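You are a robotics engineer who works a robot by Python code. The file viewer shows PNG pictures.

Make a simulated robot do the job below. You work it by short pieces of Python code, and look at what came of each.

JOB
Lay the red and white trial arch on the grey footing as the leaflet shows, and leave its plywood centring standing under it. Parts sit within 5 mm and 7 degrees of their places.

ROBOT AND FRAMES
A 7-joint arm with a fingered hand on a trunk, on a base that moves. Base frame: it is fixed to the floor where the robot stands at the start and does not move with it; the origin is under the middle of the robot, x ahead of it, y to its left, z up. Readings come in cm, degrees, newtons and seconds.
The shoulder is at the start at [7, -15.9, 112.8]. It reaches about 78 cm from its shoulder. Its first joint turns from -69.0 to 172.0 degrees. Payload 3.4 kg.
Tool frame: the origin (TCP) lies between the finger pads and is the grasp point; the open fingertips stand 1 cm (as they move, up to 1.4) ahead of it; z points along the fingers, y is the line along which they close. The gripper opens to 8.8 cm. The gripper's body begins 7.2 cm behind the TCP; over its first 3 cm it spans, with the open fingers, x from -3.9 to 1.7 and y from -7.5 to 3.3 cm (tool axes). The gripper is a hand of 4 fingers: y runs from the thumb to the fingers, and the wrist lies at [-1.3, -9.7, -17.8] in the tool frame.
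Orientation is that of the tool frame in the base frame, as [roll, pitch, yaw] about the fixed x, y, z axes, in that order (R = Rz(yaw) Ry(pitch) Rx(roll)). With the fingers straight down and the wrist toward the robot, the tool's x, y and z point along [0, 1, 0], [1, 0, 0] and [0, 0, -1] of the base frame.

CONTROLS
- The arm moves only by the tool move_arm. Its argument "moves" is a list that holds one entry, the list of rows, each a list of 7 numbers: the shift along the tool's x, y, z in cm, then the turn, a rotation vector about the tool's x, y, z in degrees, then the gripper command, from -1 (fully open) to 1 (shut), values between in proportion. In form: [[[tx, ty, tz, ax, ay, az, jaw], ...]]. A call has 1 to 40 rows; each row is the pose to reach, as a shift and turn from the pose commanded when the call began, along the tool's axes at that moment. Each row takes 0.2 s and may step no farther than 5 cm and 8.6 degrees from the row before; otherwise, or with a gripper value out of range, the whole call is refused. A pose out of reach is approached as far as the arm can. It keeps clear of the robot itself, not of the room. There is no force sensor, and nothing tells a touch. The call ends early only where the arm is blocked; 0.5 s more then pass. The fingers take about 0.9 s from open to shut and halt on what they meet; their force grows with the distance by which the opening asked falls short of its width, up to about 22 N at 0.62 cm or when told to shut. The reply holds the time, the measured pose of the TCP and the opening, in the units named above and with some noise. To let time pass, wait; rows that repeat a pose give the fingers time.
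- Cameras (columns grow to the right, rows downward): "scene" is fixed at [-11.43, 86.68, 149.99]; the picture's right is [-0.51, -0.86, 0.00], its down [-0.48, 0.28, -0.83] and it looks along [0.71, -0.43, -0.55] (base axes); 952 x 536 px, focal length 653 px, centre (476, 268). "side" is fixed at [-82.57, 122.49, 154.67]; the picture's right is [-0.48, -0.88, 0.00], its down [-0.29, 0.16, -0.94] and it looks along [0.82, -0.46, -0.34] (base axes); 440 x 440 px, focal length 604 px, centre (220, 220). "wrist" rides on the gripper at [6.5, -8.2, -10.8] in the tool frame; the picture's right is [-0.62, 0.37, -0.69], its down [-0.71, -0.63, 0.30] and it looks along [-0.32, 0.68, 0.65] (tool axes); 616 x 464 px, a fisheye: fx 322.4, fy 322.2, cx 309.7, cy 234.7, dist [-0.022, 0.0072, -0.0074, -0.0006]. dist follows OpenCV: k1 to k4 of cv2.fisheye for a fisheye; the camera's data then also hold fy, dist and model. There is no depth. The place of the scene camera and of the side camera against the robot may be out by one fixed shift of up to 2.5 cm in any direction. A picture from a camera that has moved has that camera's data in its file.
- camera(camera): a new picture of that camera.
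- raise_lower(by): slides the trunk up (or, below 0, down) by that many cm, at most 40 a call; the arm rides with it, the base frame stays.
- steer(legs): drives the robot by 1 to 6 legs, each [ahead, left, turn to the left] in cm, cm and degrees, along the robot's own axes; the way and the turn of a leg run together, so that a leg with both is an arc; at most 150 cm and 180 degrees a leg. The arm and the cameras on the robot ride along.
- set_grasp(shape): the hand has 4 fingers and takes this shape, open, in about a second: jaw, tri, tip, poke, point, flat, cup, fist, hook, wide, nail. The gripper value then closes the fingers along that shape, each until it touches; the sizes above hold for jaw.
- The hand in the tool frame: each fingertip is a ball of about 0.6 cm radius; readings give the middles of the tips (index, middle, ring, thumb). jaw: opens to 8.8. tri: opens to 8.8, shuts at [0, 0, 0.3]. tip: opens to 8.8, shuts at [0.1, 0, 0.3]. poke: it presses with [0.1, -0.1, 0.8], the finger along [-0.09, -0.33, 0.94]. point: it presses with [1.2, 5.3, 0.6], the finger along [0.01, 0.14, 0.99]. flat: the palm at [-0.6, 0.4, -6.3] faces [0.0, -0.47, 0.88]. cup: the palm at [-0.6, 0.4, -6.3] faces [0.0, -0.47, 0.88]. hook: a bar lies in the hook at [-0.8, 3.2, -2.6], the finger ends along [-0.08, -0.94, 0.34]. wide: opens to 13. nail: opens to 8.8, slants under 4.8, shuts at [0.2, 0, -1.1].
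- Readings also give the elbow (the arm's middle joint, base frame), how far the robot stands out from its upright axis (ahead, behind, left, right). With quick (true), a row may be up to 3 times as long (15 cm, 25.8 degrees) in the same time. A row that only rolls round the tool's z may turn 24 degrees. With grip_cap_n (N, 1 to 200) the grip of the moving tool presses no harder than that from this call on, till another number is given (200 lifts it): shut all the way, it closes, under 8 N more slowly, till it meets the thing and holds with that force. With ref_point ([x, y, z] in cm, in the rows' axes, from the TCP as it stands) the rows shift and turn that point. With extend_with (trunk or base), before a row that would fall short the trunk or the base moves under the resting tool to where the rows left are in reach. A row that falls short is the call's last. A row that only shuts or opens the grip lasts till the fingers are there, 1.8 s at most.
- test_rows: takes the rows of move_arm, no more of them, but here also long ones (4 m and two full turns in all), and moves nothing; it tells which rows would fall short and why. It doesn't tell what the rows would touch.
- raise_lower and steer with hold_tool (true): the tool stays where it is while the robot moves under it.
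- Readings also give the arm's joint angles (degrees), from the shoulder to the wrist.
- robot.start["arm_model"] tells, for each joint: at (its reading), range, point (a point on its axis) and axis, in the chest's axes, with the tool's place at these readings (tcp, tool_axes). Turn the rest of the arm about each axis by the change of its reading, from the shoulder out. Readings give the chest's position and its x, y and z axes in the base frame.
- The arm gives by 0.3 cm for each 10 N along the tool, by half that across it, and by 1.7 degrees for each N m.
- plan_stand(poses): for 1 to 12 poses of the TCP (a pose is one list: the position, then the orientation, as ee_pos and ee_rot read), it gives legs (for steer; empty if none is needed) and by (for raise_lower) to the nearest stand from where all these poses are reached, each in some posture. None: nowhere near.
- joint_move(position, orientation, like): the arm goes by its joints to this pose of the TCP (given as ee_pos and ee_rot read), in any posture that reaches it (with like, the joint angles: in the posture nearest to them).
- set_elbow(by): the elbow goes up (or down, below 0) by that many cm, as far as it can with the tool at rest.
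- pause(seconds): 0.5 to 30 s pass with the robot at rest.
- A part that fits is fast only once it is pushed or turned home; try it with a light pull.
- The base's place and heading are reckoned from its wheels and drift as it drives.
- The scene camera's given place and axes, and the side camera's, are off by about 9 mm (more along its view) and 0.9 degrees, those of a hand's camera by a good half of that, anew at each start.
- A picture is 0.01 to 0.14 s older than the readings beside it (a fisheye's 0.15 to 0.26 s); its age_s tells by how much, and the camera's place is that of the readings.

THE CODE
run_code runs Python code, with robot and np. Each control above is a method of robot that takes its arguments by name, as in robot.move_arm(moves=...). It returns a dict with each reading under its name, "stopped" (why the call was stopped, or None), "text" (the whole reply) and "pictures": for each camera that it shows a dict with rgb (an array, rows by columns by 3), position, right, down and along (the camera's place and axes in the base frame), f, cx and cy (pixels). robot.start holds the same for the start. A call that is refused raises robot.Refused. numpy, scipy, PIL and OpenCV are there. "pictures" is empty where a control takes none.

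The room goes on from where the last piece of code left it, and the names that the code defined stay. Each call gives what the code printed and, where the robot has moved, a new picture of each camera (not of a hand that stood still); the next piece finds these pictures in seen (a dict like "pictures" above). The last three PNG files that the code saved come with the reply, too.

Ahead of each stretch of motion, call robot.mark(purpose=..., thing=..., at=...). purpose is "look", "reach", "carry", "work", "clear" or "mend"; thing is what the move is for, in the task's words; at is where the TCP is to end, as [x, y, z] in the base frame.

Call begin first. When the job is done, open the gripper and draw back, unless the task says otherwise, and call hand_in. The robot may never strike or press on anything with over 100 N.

Request:
begin()

```text
The code runs in /workdir/runs/start0.
clock: 0.0
ee_pos: [45.58, 4.06, 116.49]
ee_rot: [180.0, 0.0, 89.9]
gripper_width: 8.76
shape: jaw
fingertips: [[0.49, 4.92, 0.19], [-0.99, 5.01, 0.25], [-2.27, 4.94, 0.06], [-0.02, -4.98, 0.18]]
joint angles: [147.8, 20.6, 66.3, 101.6, 106.7, 71.1, -105.8]
elbow: [22.32, -23.42, 135.15]
trunk travel left (down, up): [-75.0, 9.0]
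robot x, y, heading: [0.02, -0.27, 0.1]
stands out: [52.0, 22.5, 22.1, 29.9]
chest position: [0.07, -0.01, 112.75]
chest axes: [[1.0, 0.0, -0.0004], [0.0, 1.0, 0.0007], [0.0004, -0.0007, 1.0]]
at 0 s; pictures: scene, wrist, side
```

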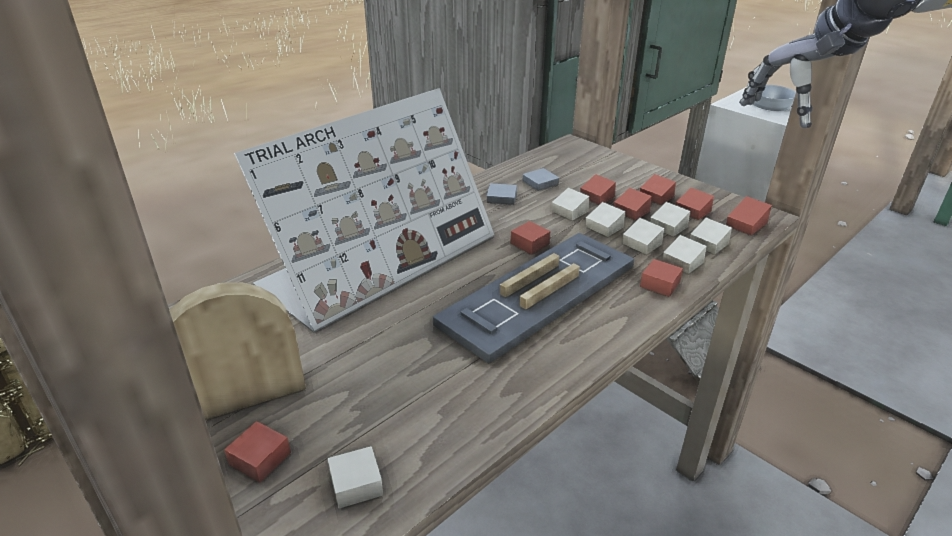

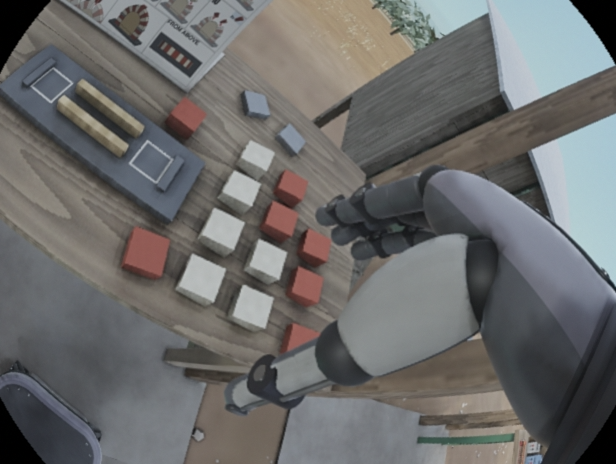

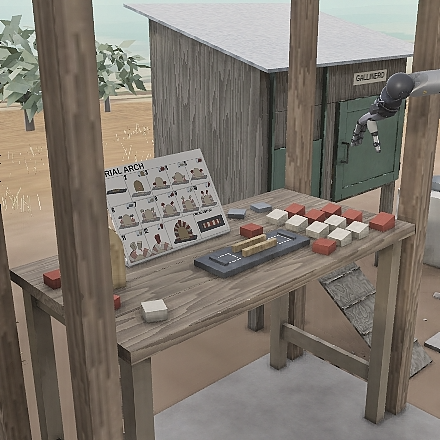

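```python
import numpy as np, cv2, os, json
from PIL import Image
print({k:(v if k!='pictures' else None) for k,v in robot.start.items()})
P=robot.start['pictures']
for k,p in P.items():
    print(k,{a:(b if a!='rgb' else b.shape) for a,b in p.items()})
def crop(p,box,s,name,interp=Image.BICUBIC):
    im=Image.fromarray(p['rgb'] if isinstance(p,dict) else p).crop(box)
    im=im.resize((int(im.width*s),int(im.height*s)),interp); im.save(name); return im
crop(P['scene'],(225,80,505,340),5,'leaf.png',Image.LANCZOS)
crop(P['scene'],(420,150,800,370),4,'parts.png',Image.LANCZOS)
print(os.listdir('.'))
```

```text
{'stopped': None, 'text': 'clock: 0.0\nee_pos: [45.58, 4.06, 116.49]\nee_rot: [180.0, 0.0, 89.9]\ngripper_width: 8.76\nshape: jaw\nfingertips: [[0.49, 4.92, 0.19], [-0.99, 5.01, 0.25], [-2.27, 4.94, 0.06], [-0.02, -4.98, 0.18]]\njoint angles: [147.8, 20.6, 66.3, 101.6, 106.7, 71.1, -105.8]\nelbow: [22.32, -23.42, 135.15]\ntrunk travel left (down, up): [-75.0, 9.0]\nrobot x, y, heading: [0.02, -0.27, 0.1]\nstands out: [52.0, 22.5, 22.1, 29.9]\nchest position: [0.07, -0.01, 112.75]\nchest axes: [[1.0, 0.0, -0.0004], [0.0, 1.0, 0.0007], [0.0004, -0.0007, 1.0]]', 'clock': 0.0, 'ee_pos': [45.58, 4.06, 116.49], 'ee_rot': [180.0, 0.0, 89.9], 'gripper_width': 8.76, 'shape': 'jaw', 'fingertips': [[0.49, 4.92, 0.19], [-0.99, 5.01, 0.25], [-2.27, 4.94, 0.06], [-0.02, -4.98, 0.18]], 'joint angles': [147.8, 20.6, 66.3, 101.6, 106.7, 71.1, -105.8], 'elbow': [22.32, -23.42, 135.15], 'trunk travel left (down, up)': [-75.0, 9.0], 'robot x, y, heading': [0.02, -0.27, 0.1], 'stands out': [52.0, 22.5, 22.1, 29.9], 'chest position': [0.07, -0.01, 112.75], 'chest axes': [[1.0, 0.0, -0.0004], [0.0, 1.0, 0.0007], [0.0004, -0.0007, 1.0]], 'pictures': None, 'arm_model': {'at': [147.75, 20.58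, 66.27, 101.63, 106.71, 71.11, -105.81], 'range': [[-66.0, 170.0], [-23.0, 147.0], [-147.0, 147.0], [2.0, 144.0], [-164.0, 164.0], [-115.0, 115.0], [-172.0, 172.0]], 'point': [[6.95, -9.14, 0.04], [6.95, -15.8, 0.04], [11.14, -18.75, 6.69], [22.38, -23.17, 22.36], [27.82, -15.14, 23.64], [35.78, 2.95, 21.58], [39.1, 2.95, 17.19]], 'axis': [[0.0, -1.0, 0.0007], [0.846, -0.0004, -0.5332], [0.4992, -0.3509, 0.7922], [-0.699, 0.3772, 0.6075], [0.4009, 0.9102, -0.1038], [-0.7681, 0.2722, -0.5796], [0.6022, -0.0005, -0.7983]], 'slides': [False, False, False, False, False, False, False], 'tcp': [45.48, 4.2, 3.8], 'tool_axes': [[0.0, 1.0, -0.0007], [1.0, 0.0, 0.0005], [0.0005, -0.0007, -1.0]]}}
scene {'position': array([-11.43,  86.68, 149.99]), 'right': array([-0.5137, -0.858 ,  0.    ]), 'down': array([-0.4753,  0.2845, -0.8326]), 'along': array([ 0.7143, -0.4277, -0.5539]), 'f': 653.3, 'cx': 476.0, 'cy': 268.0, 'age_s': 0.117, 'rgb': (536, 952, 3)}
wrist {'position': array([ 37.4 ,  10.5 , 127.24]), 'right': array([ 0.3683, -0.6207,  0.6921]), 'down': array([-0.6296, -0.7143, -0.3055]), 'along': array([ 0.6841, -0.3232, -0.654 ]), 'f': 322.4, 'cx': 309.7, 'cy': 234.7, 'fy': 322.2, 'dist': array([-0.022 ,  0.0072, -0.0074, -0.0006]), 'model': 'fisheye', 'age_s': 0.234, 'rgb': (464, 616, 3)}
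side {'position': array([-82.57, 122.49, 154.67]), 'right': array([-0.4838, -0.8752,  0.    ]), 'down': array([-0.2943,  0.1627, -0.9418]), 'along': array([ 0.8242, -0.4556, -0.3363]), 'f': 604.4, 'cx': 220.0, 'cy': 220.0, 'age_s': 0.121, 'rgb': (440, 440, 3)}
['now.json', '.link', 'leaf.png', '.new', 'parts.png', '.mark', '.shown', 'printed.txt', 'pics']
at 0 s; pictures: leaf.png, parts.png
```

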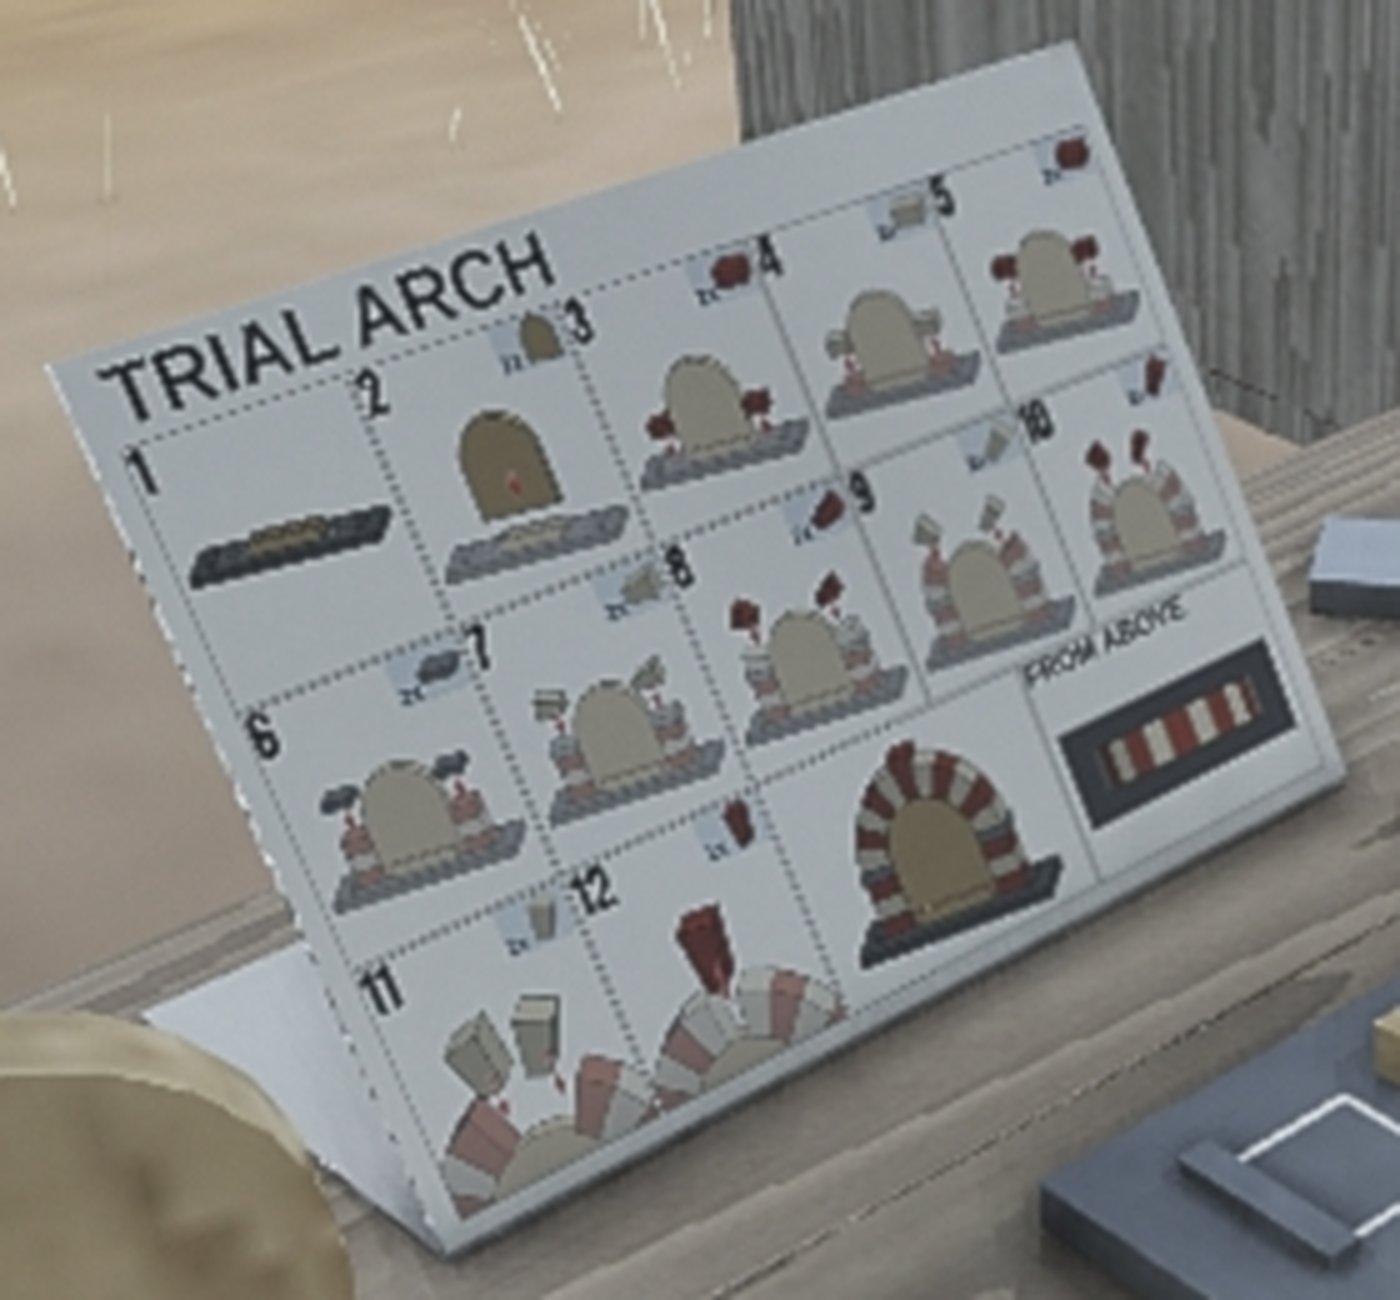

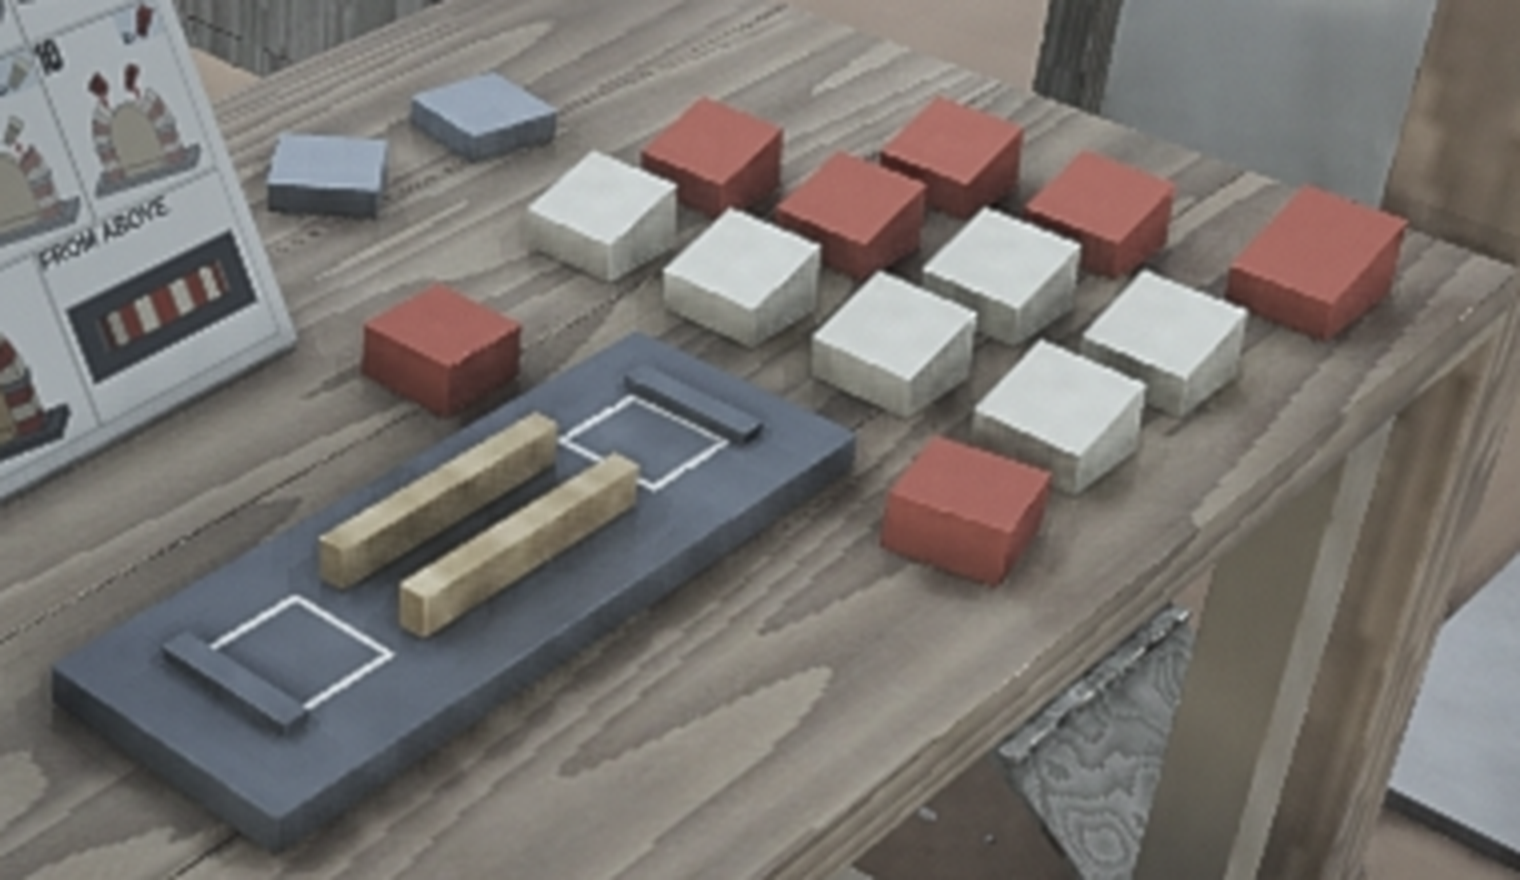

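```python
def avgpic(cam,n=8):
    ims=[];ps=[]
    for i in range(n):
        r=robot.camera(camera=cam); p=r['pictures'][cam]; ims.append(p['rgb'].astype(np.float32)); ps.append(p)
    q=dict(ps[-1]); q['rgb']=np.clip(np.mean(ims,0)+.5,0,255).astype(np.uint8); q['rgbf']=np.mean(ims,0)
    for k in ['position','right','down','along']:
        q[k]=np.mean([p[k] for p in ps],0)
    q['r']={k:v for k,v in r.items() if k!='pictures'}
    return q
S0=avgpic('scene',10); D0=avgpic('side',10); W0=avgpic('wrist',10)
print(W0['r']['text'])
crop(D0,(0,130,440,370),3.5,'side.png',Image.LANCZOS)
crop(W0,(0,0,400,400),3.5,'wr.png',Image.LANCZOS)
crop(S0,(150,260,450,536),4.5,'left.png',Image.LANCZOS)
```

```text
taken
at 0 s; pictures: side.png, wr.png, left.png
```

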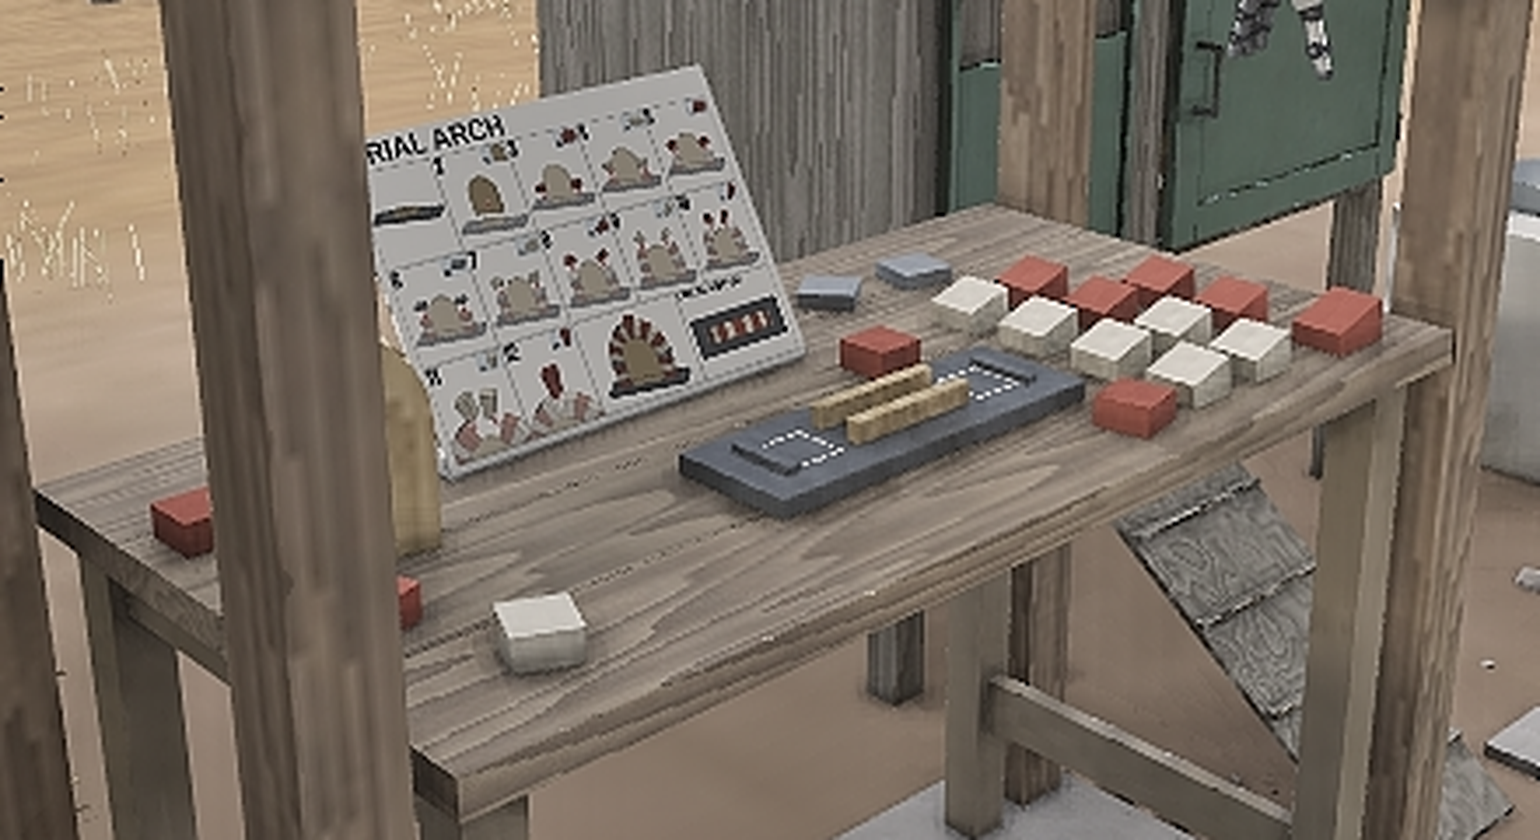

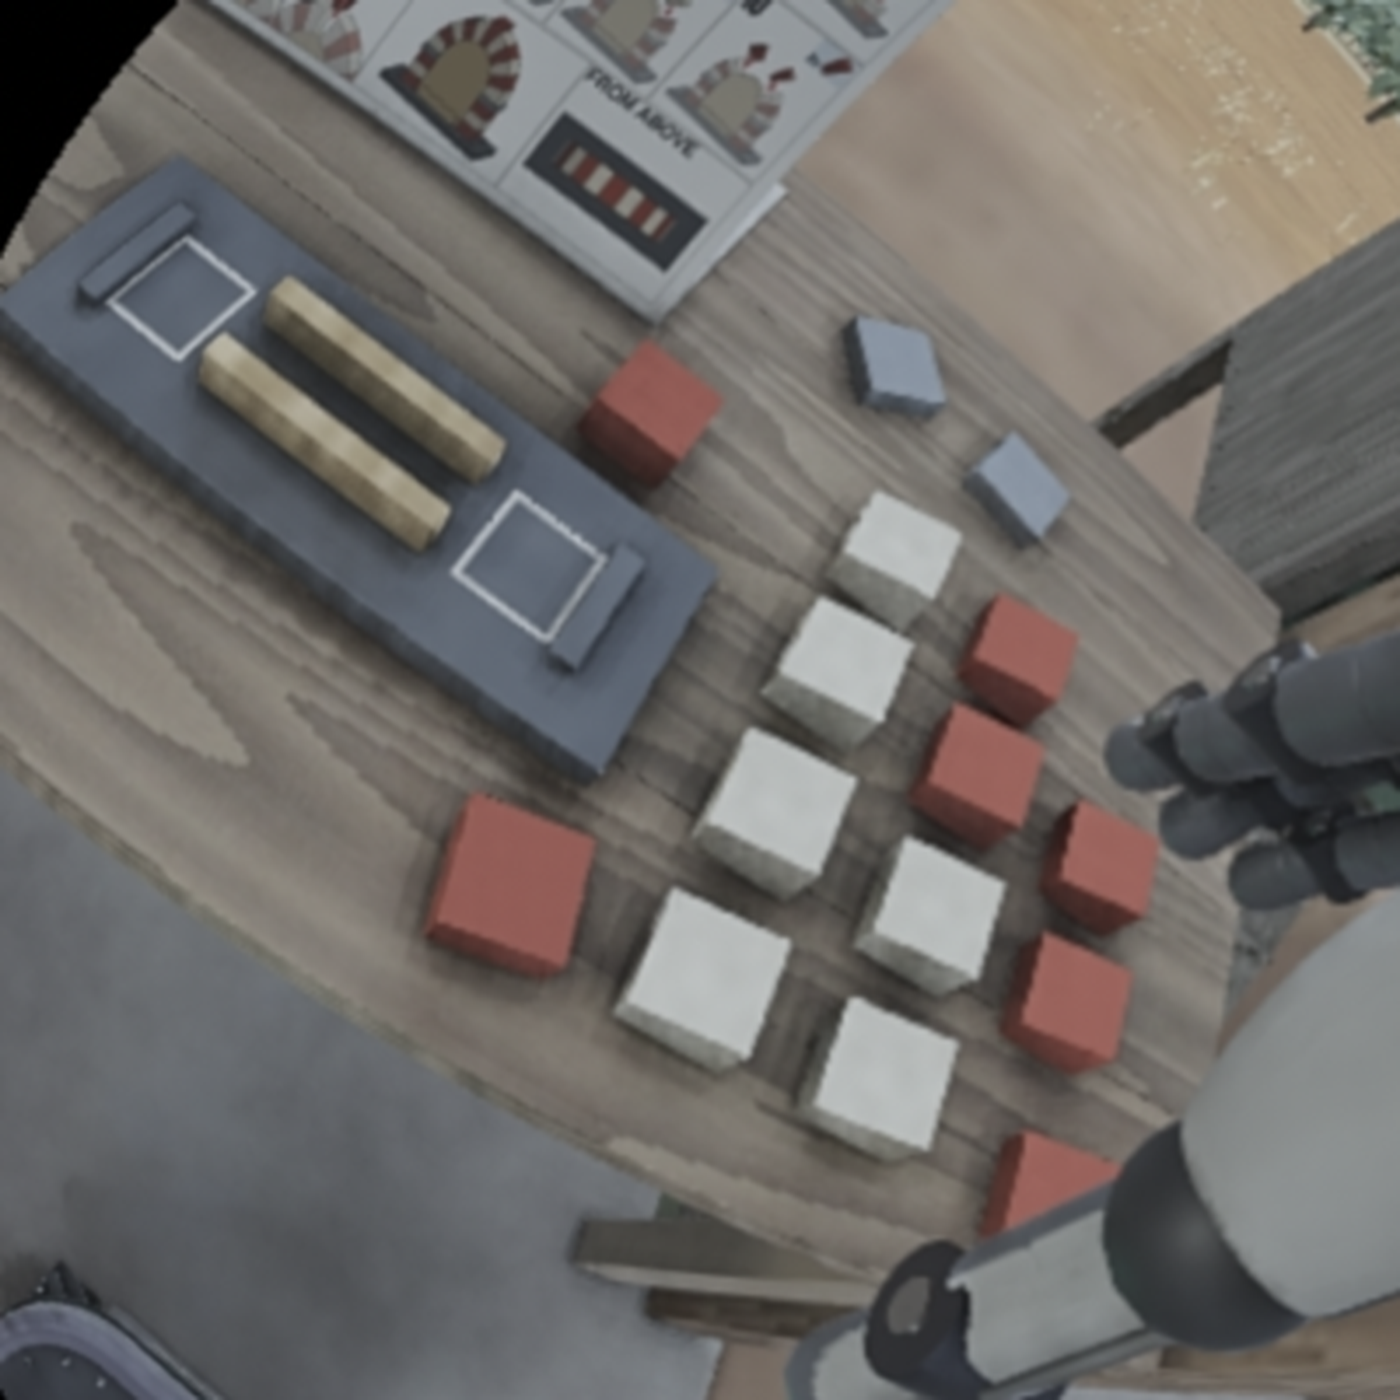

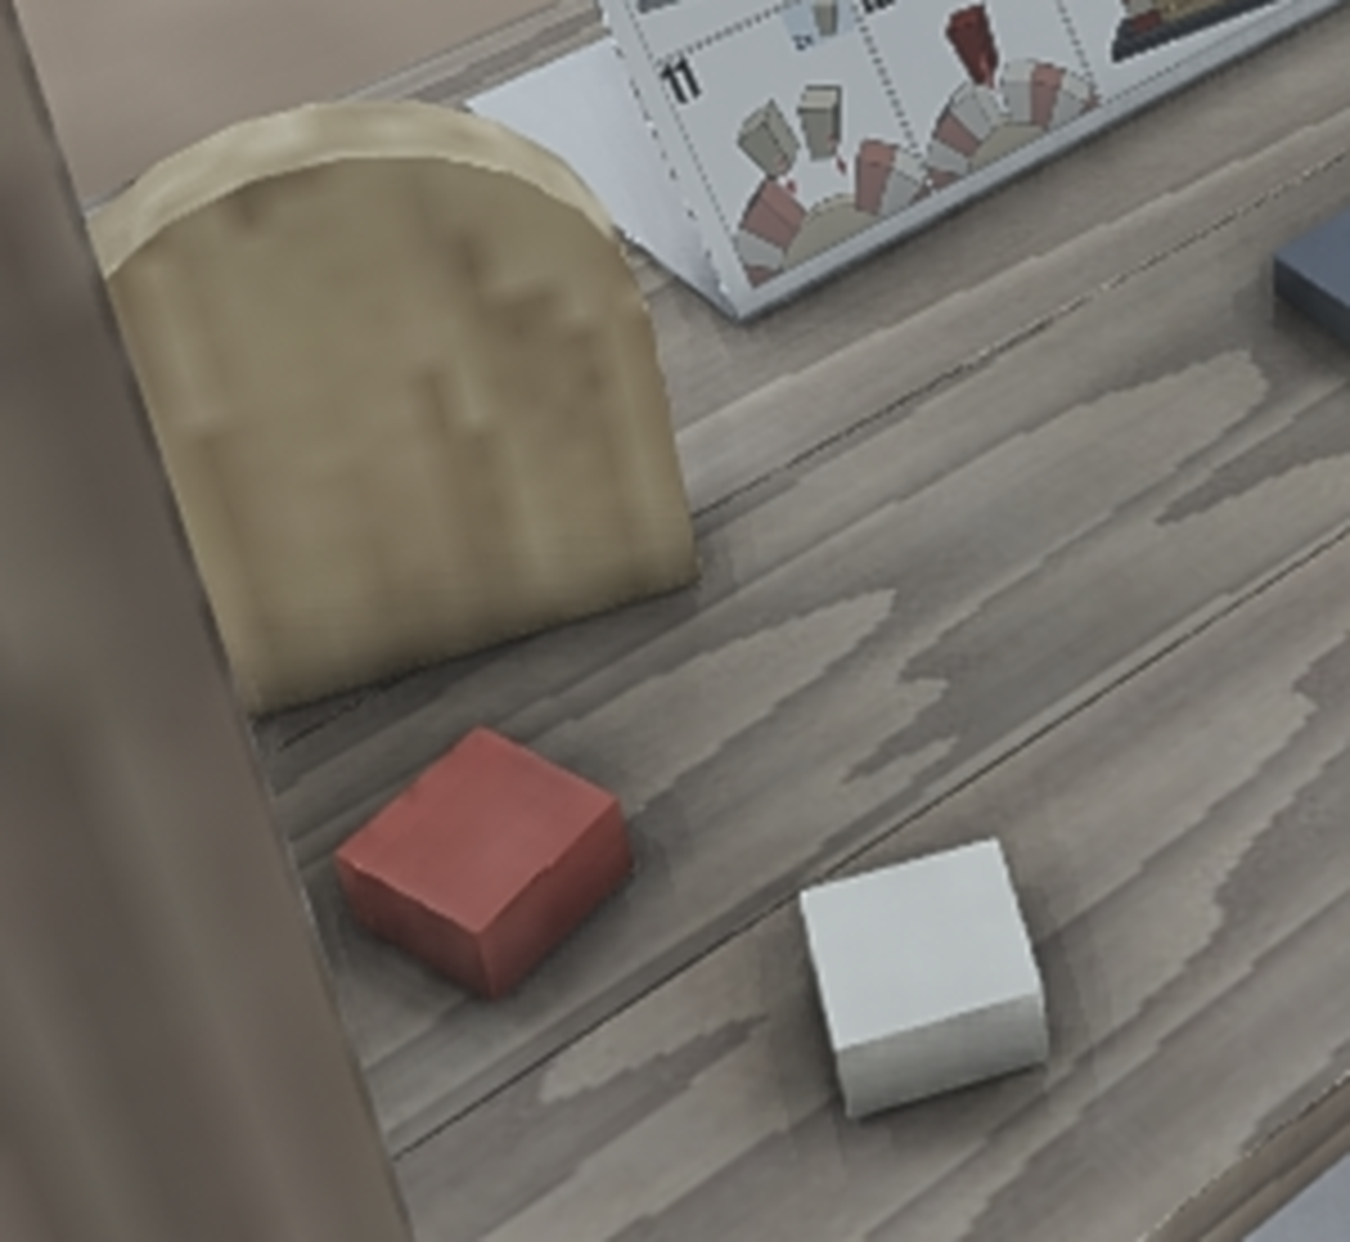

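```python
lib='''
import numpy as np, cv2
from PIL import Image, ImageDraw
from scipy.spatial.transform import Rotation as Rot
from scipy.optimize import least_squares
def camR(p):
    R=np.array([p['right'],p['down'],p['along']],float).T
    u,s,vt=np.linalg.svd(R); return u@vt
def proj(p,X):
    X=np.asarray(X,float); sh=X.shape[:-1]; X=X.reshape(-1,3)
    c=(X-np.asarray(p['position']))@camR(p)
    if p.get('model')=='fisheye':
        r=np.hypot(c[:,0],c[:,1]); th=np.arctan2(r,c[:,2]); k=p['dist']
        td=th*(1+k[0]*th**2+k[1]*th**4+k[2]*th**6+k[3]*th**8)
        s=td/np.maximum(r,1e-9)
        uv=np.stack([p['f']*c[:,0]*s+p['cx'],p['fy']*c[:,1]*s+p['cy']],1)
    else:
        uv=np.stack([p['f']*c[:,0]/c[:,2]+p['cx'],p['f']*c[:,1]/c[:,2]+p['cy']],1)
    return uv.reshape(sh+(2,))
def ray(p,uv):
    uv=np.asarray(uv,float); sh=uv.shape[:-1]; uv=uv.reshape(-1,2)
    if p.get('model')=='fisheye':
        x=(uv[:,0]-p['cx'])/p['f']; y=(uv[:,1]-p['cy'])/p['fy']; td=np.hypot(x,y); k=p['dist']; th=td.copy()
        for i in range(20):
            th=td/(1+k[0]*th**2+k[1]*th**4+k[2]*th**6+k[3]*th**8)
        s=np.sin(th)/np.maximum(td,1e-9); c=np.stack([x*s,y*s,np.cos(th)],1)
    else:
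        c=np.stack([(uv[:,0]-p['cx'])/p['f'],(uv[:,1]-p['cy'])/p['f'],np.ones(len(uv))],1); c/=np.linalg.norm(c,axis=1)[:,None]
    return (c@camR(p).T).reshape(sh+(3,))
def onz(p,uv,z):
    d=ray(p,uv); o=np.asarray(p['position']); t=(z-o[2])/d[...,2]; return o+d*t[...,None]
def tri(obs):
    A=np.zeros((3,3));b=np.zeros(3)
    for p,uv in obs:
        d=ray(p,uv); M=np.eye(3)-np.outer(d,d); A+=M; b+=M@np.asarray(p['position'])
    X=np.linalg.solve(A,b)
    return X,[np.round(proj(p,X)-uv,1) for p,uv in obs]
'''
open('lib.py','w').write(lib); exec(lib)
np.set_printoptions(precision=2,suppress=True,linewidth=150)
# continuous pixel coordinates (pixel centre at +0.5)
sp=lambda x,y:np.array([420+x/4,150+y/4]); wp=lambda x,y:np.array([x/3.5,y/3.5]); dp=lambda x,y:np.array([x/3.5,130+y/3.5])
pts={'ftFR':(sp(638,333),wp(718,570),dp(975,347)),'ftNR':(sp(855,437),wp(600,768),dp(1084,383)),'ftFL':(sp(53,668),wp(180,155),dp(680,453)),
'sqL_far':(sp(297,598),wp(253,291),None),'sqL_near':(sp(391,654),wp(179,358),None),'sqR_far':(sp(560,440),wp(517,493),None),
'key':(sp(1312,187),None,dp(1335,287))}
for k,(a,b,c) in pts.items():
    print(k, tri([(S0,a),(W0,b)]) if b is not None else None, tri([(D0,c),(W0,b)]) if c is not None and b is not None else None)
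```

```text
ftFR (array([72.57, 13.31, 85.61]), [array([-1.7, -2.3]), array([-1.8,  2.8])]) (array([74.57, 13.43, 83.68]), [array([-0.8, -0.6]), array([-0.6,  1.8])])
ftNR (array([60.78, 10.19, 85.09]), [array([-2.7, -2.4]), array([-1.8,  4.1])]) (array([61.89, 10.16, 83.71]), [array([-1.2, -0.6]), array([-0.4,  2.8])])
ftFL (array([64.13, 49.69, 84.97]), [array([-1. , -1.5]), array([-1. ,  1.4])]) (array([64.48, 50.15, 84.25]), [array([-0.9, -1.1]), array([-1. ,  2.2])])
sqL_far (array([62.9 , 38.84, 85.18]), [array([-1.2, -1.5]), array([-1.1,  1.7])]) None
sqL_near (array([57.88, 37.52, 85.04]), [array([-1.4, -1.6]), array([-1.2,  2.1])]) None
sqR_far (array([66.96, 22.19, 85.38]), [array([-1.5, -1.9]), array([-1.5,  2.5])]) None
key None None
at 0 s; pictures: none, as the robot has not moved
```

```python
import time
ZT=83.0
lp=lambda x,y:np.array([150+x/4.5,260+y/4.5])
for n,uv in dict(tFR=(572,135),tNR=(799,216),tN=(430,535),leafL=(314,330),leafR=(495,237),cenL=lp(255,716),cenR=lp(697,583)).items(): print(n,onz(S0,uv,ZT))
for n,uv in dict(tFR=dp(990,203),tNR=dp(1452,328),tNL=dp(457,777),tFL=dp(32,490),cenR=dp(440,548),red4=dp(186,558)).items(): print('side',n,onz(D0,uv,ZT))
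for n,uv in dict(red3=[lp(335,856),lp(482,728),lp(619,798),lp(479,932)],wh=[lp(801,892),lp(996,838),lp(1037,991),lp(836,1048)],
   red1=[sp(364,327),sp(437,284),sp(521,322),sp(444,367)],red2=[sp(888,493),sp(938,437),sp(1050,471),sp(1003,531)]).items():
    X=onz(S0,uv,ZT+3); print(n,X.mean(0),[round(np.linalg.norm(X[i]-X[i-1]),2) for i in range(4)])
X=onz(S0,[sp(53,668),sp(638,333),sp(855,437),sp(277,818)],85); print(X,[round(np.linalg.norm(X[i]-X[i-1]),2) for i in range(4)])
# top view
def topview(p,z,x0,x1,y0,y1,s):
    ys=np.arange(y1,y0,-1/s); xs=np.arange(x1,x0,-1/s); Y,X=np.meshgrid(ys,xs)
    uv=proj(p,np.stack([X,Y,np.full_like(X,z)],-1))-0.5
    return cv2.remap(p['rgb'],uv[...,0].astype(np.float32),uv[...,1].astype(np.float32),cv2.INTER_CUBIC)
a=topview(S0,ZT,20,115,-35,105,8); b=topview(D0,ZT,20,115,-35,105,8)
Image.fromarray(np.vstack([a,b])).save('top.png')
# rectified leaflet
src=np.float32([[225+45/5,80+365/5],[225+1072/5,80+38/5],[225+1345/5,80+775/5],[225+445/5,80+1245/5]])-0.5
H=cv2.getPerspectiveTransform(src,np.float32([[0,0],[1500,0],[1500,1060],[0,1060]]))
Image.fromarray(cv2.warpPerspective(S0['rgb'],H,(1500,1060),flags=cv2.INTER_LANCZOS4)).save('leaf.png')
```

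```text
tFR [116.76 -19.92  83.  ]
tNR [ 57.01 -33.46  83.  ]
tN [30.24 67.88 83.  ]
leafL [72.88 66.79 83.  ]
leafR [82.59 25.97 83.  ]
cenL [61.81 85.95 83.  ]
cenR [60.44 72.5  83.  ]
side tFR [114.98 -16.44  83.  ]
side tNR [ 57.06 -31.87  83.  ]
side tNL [27.39 84.06 83.  ]
side tFL [85.04 98.81 83.  ]
side cenR [58.69 73.44 83.  ]
side red4 [66.42 91.   83.  ]
red3 [51.02 81.5  86.  ] [np.float64(5.39), np.float64(5.47), np.float64(5.31), np.float64(5.39)]
wh [41.04 72.46 86.  ] [np.float64(5.4), np.float64(5.42), np.float64(5.47), np.float64(5.3)]
red1 [76.73 21.65 86.  ] [np.float64(5.17), np.float64(5.67), np.float64(5.33), np.float64(5.8)]
red2 [53.56  9.58 86.  ] [np.float64(5.19), np.float64(5.53), np.float64(5.14), np.float64(5.65)]
[[63.67 49.75 85.  ]
 [72.51 12.87 85.  ]
 [60.01 10.2  85.  ]
 [51.29 46.81 85.  ]] [np.float64(12.73), np.float64(37.92), np.float64(12.78), np.float64(37.63)]
at 0 s; pictures: top.png, leaf.png
```

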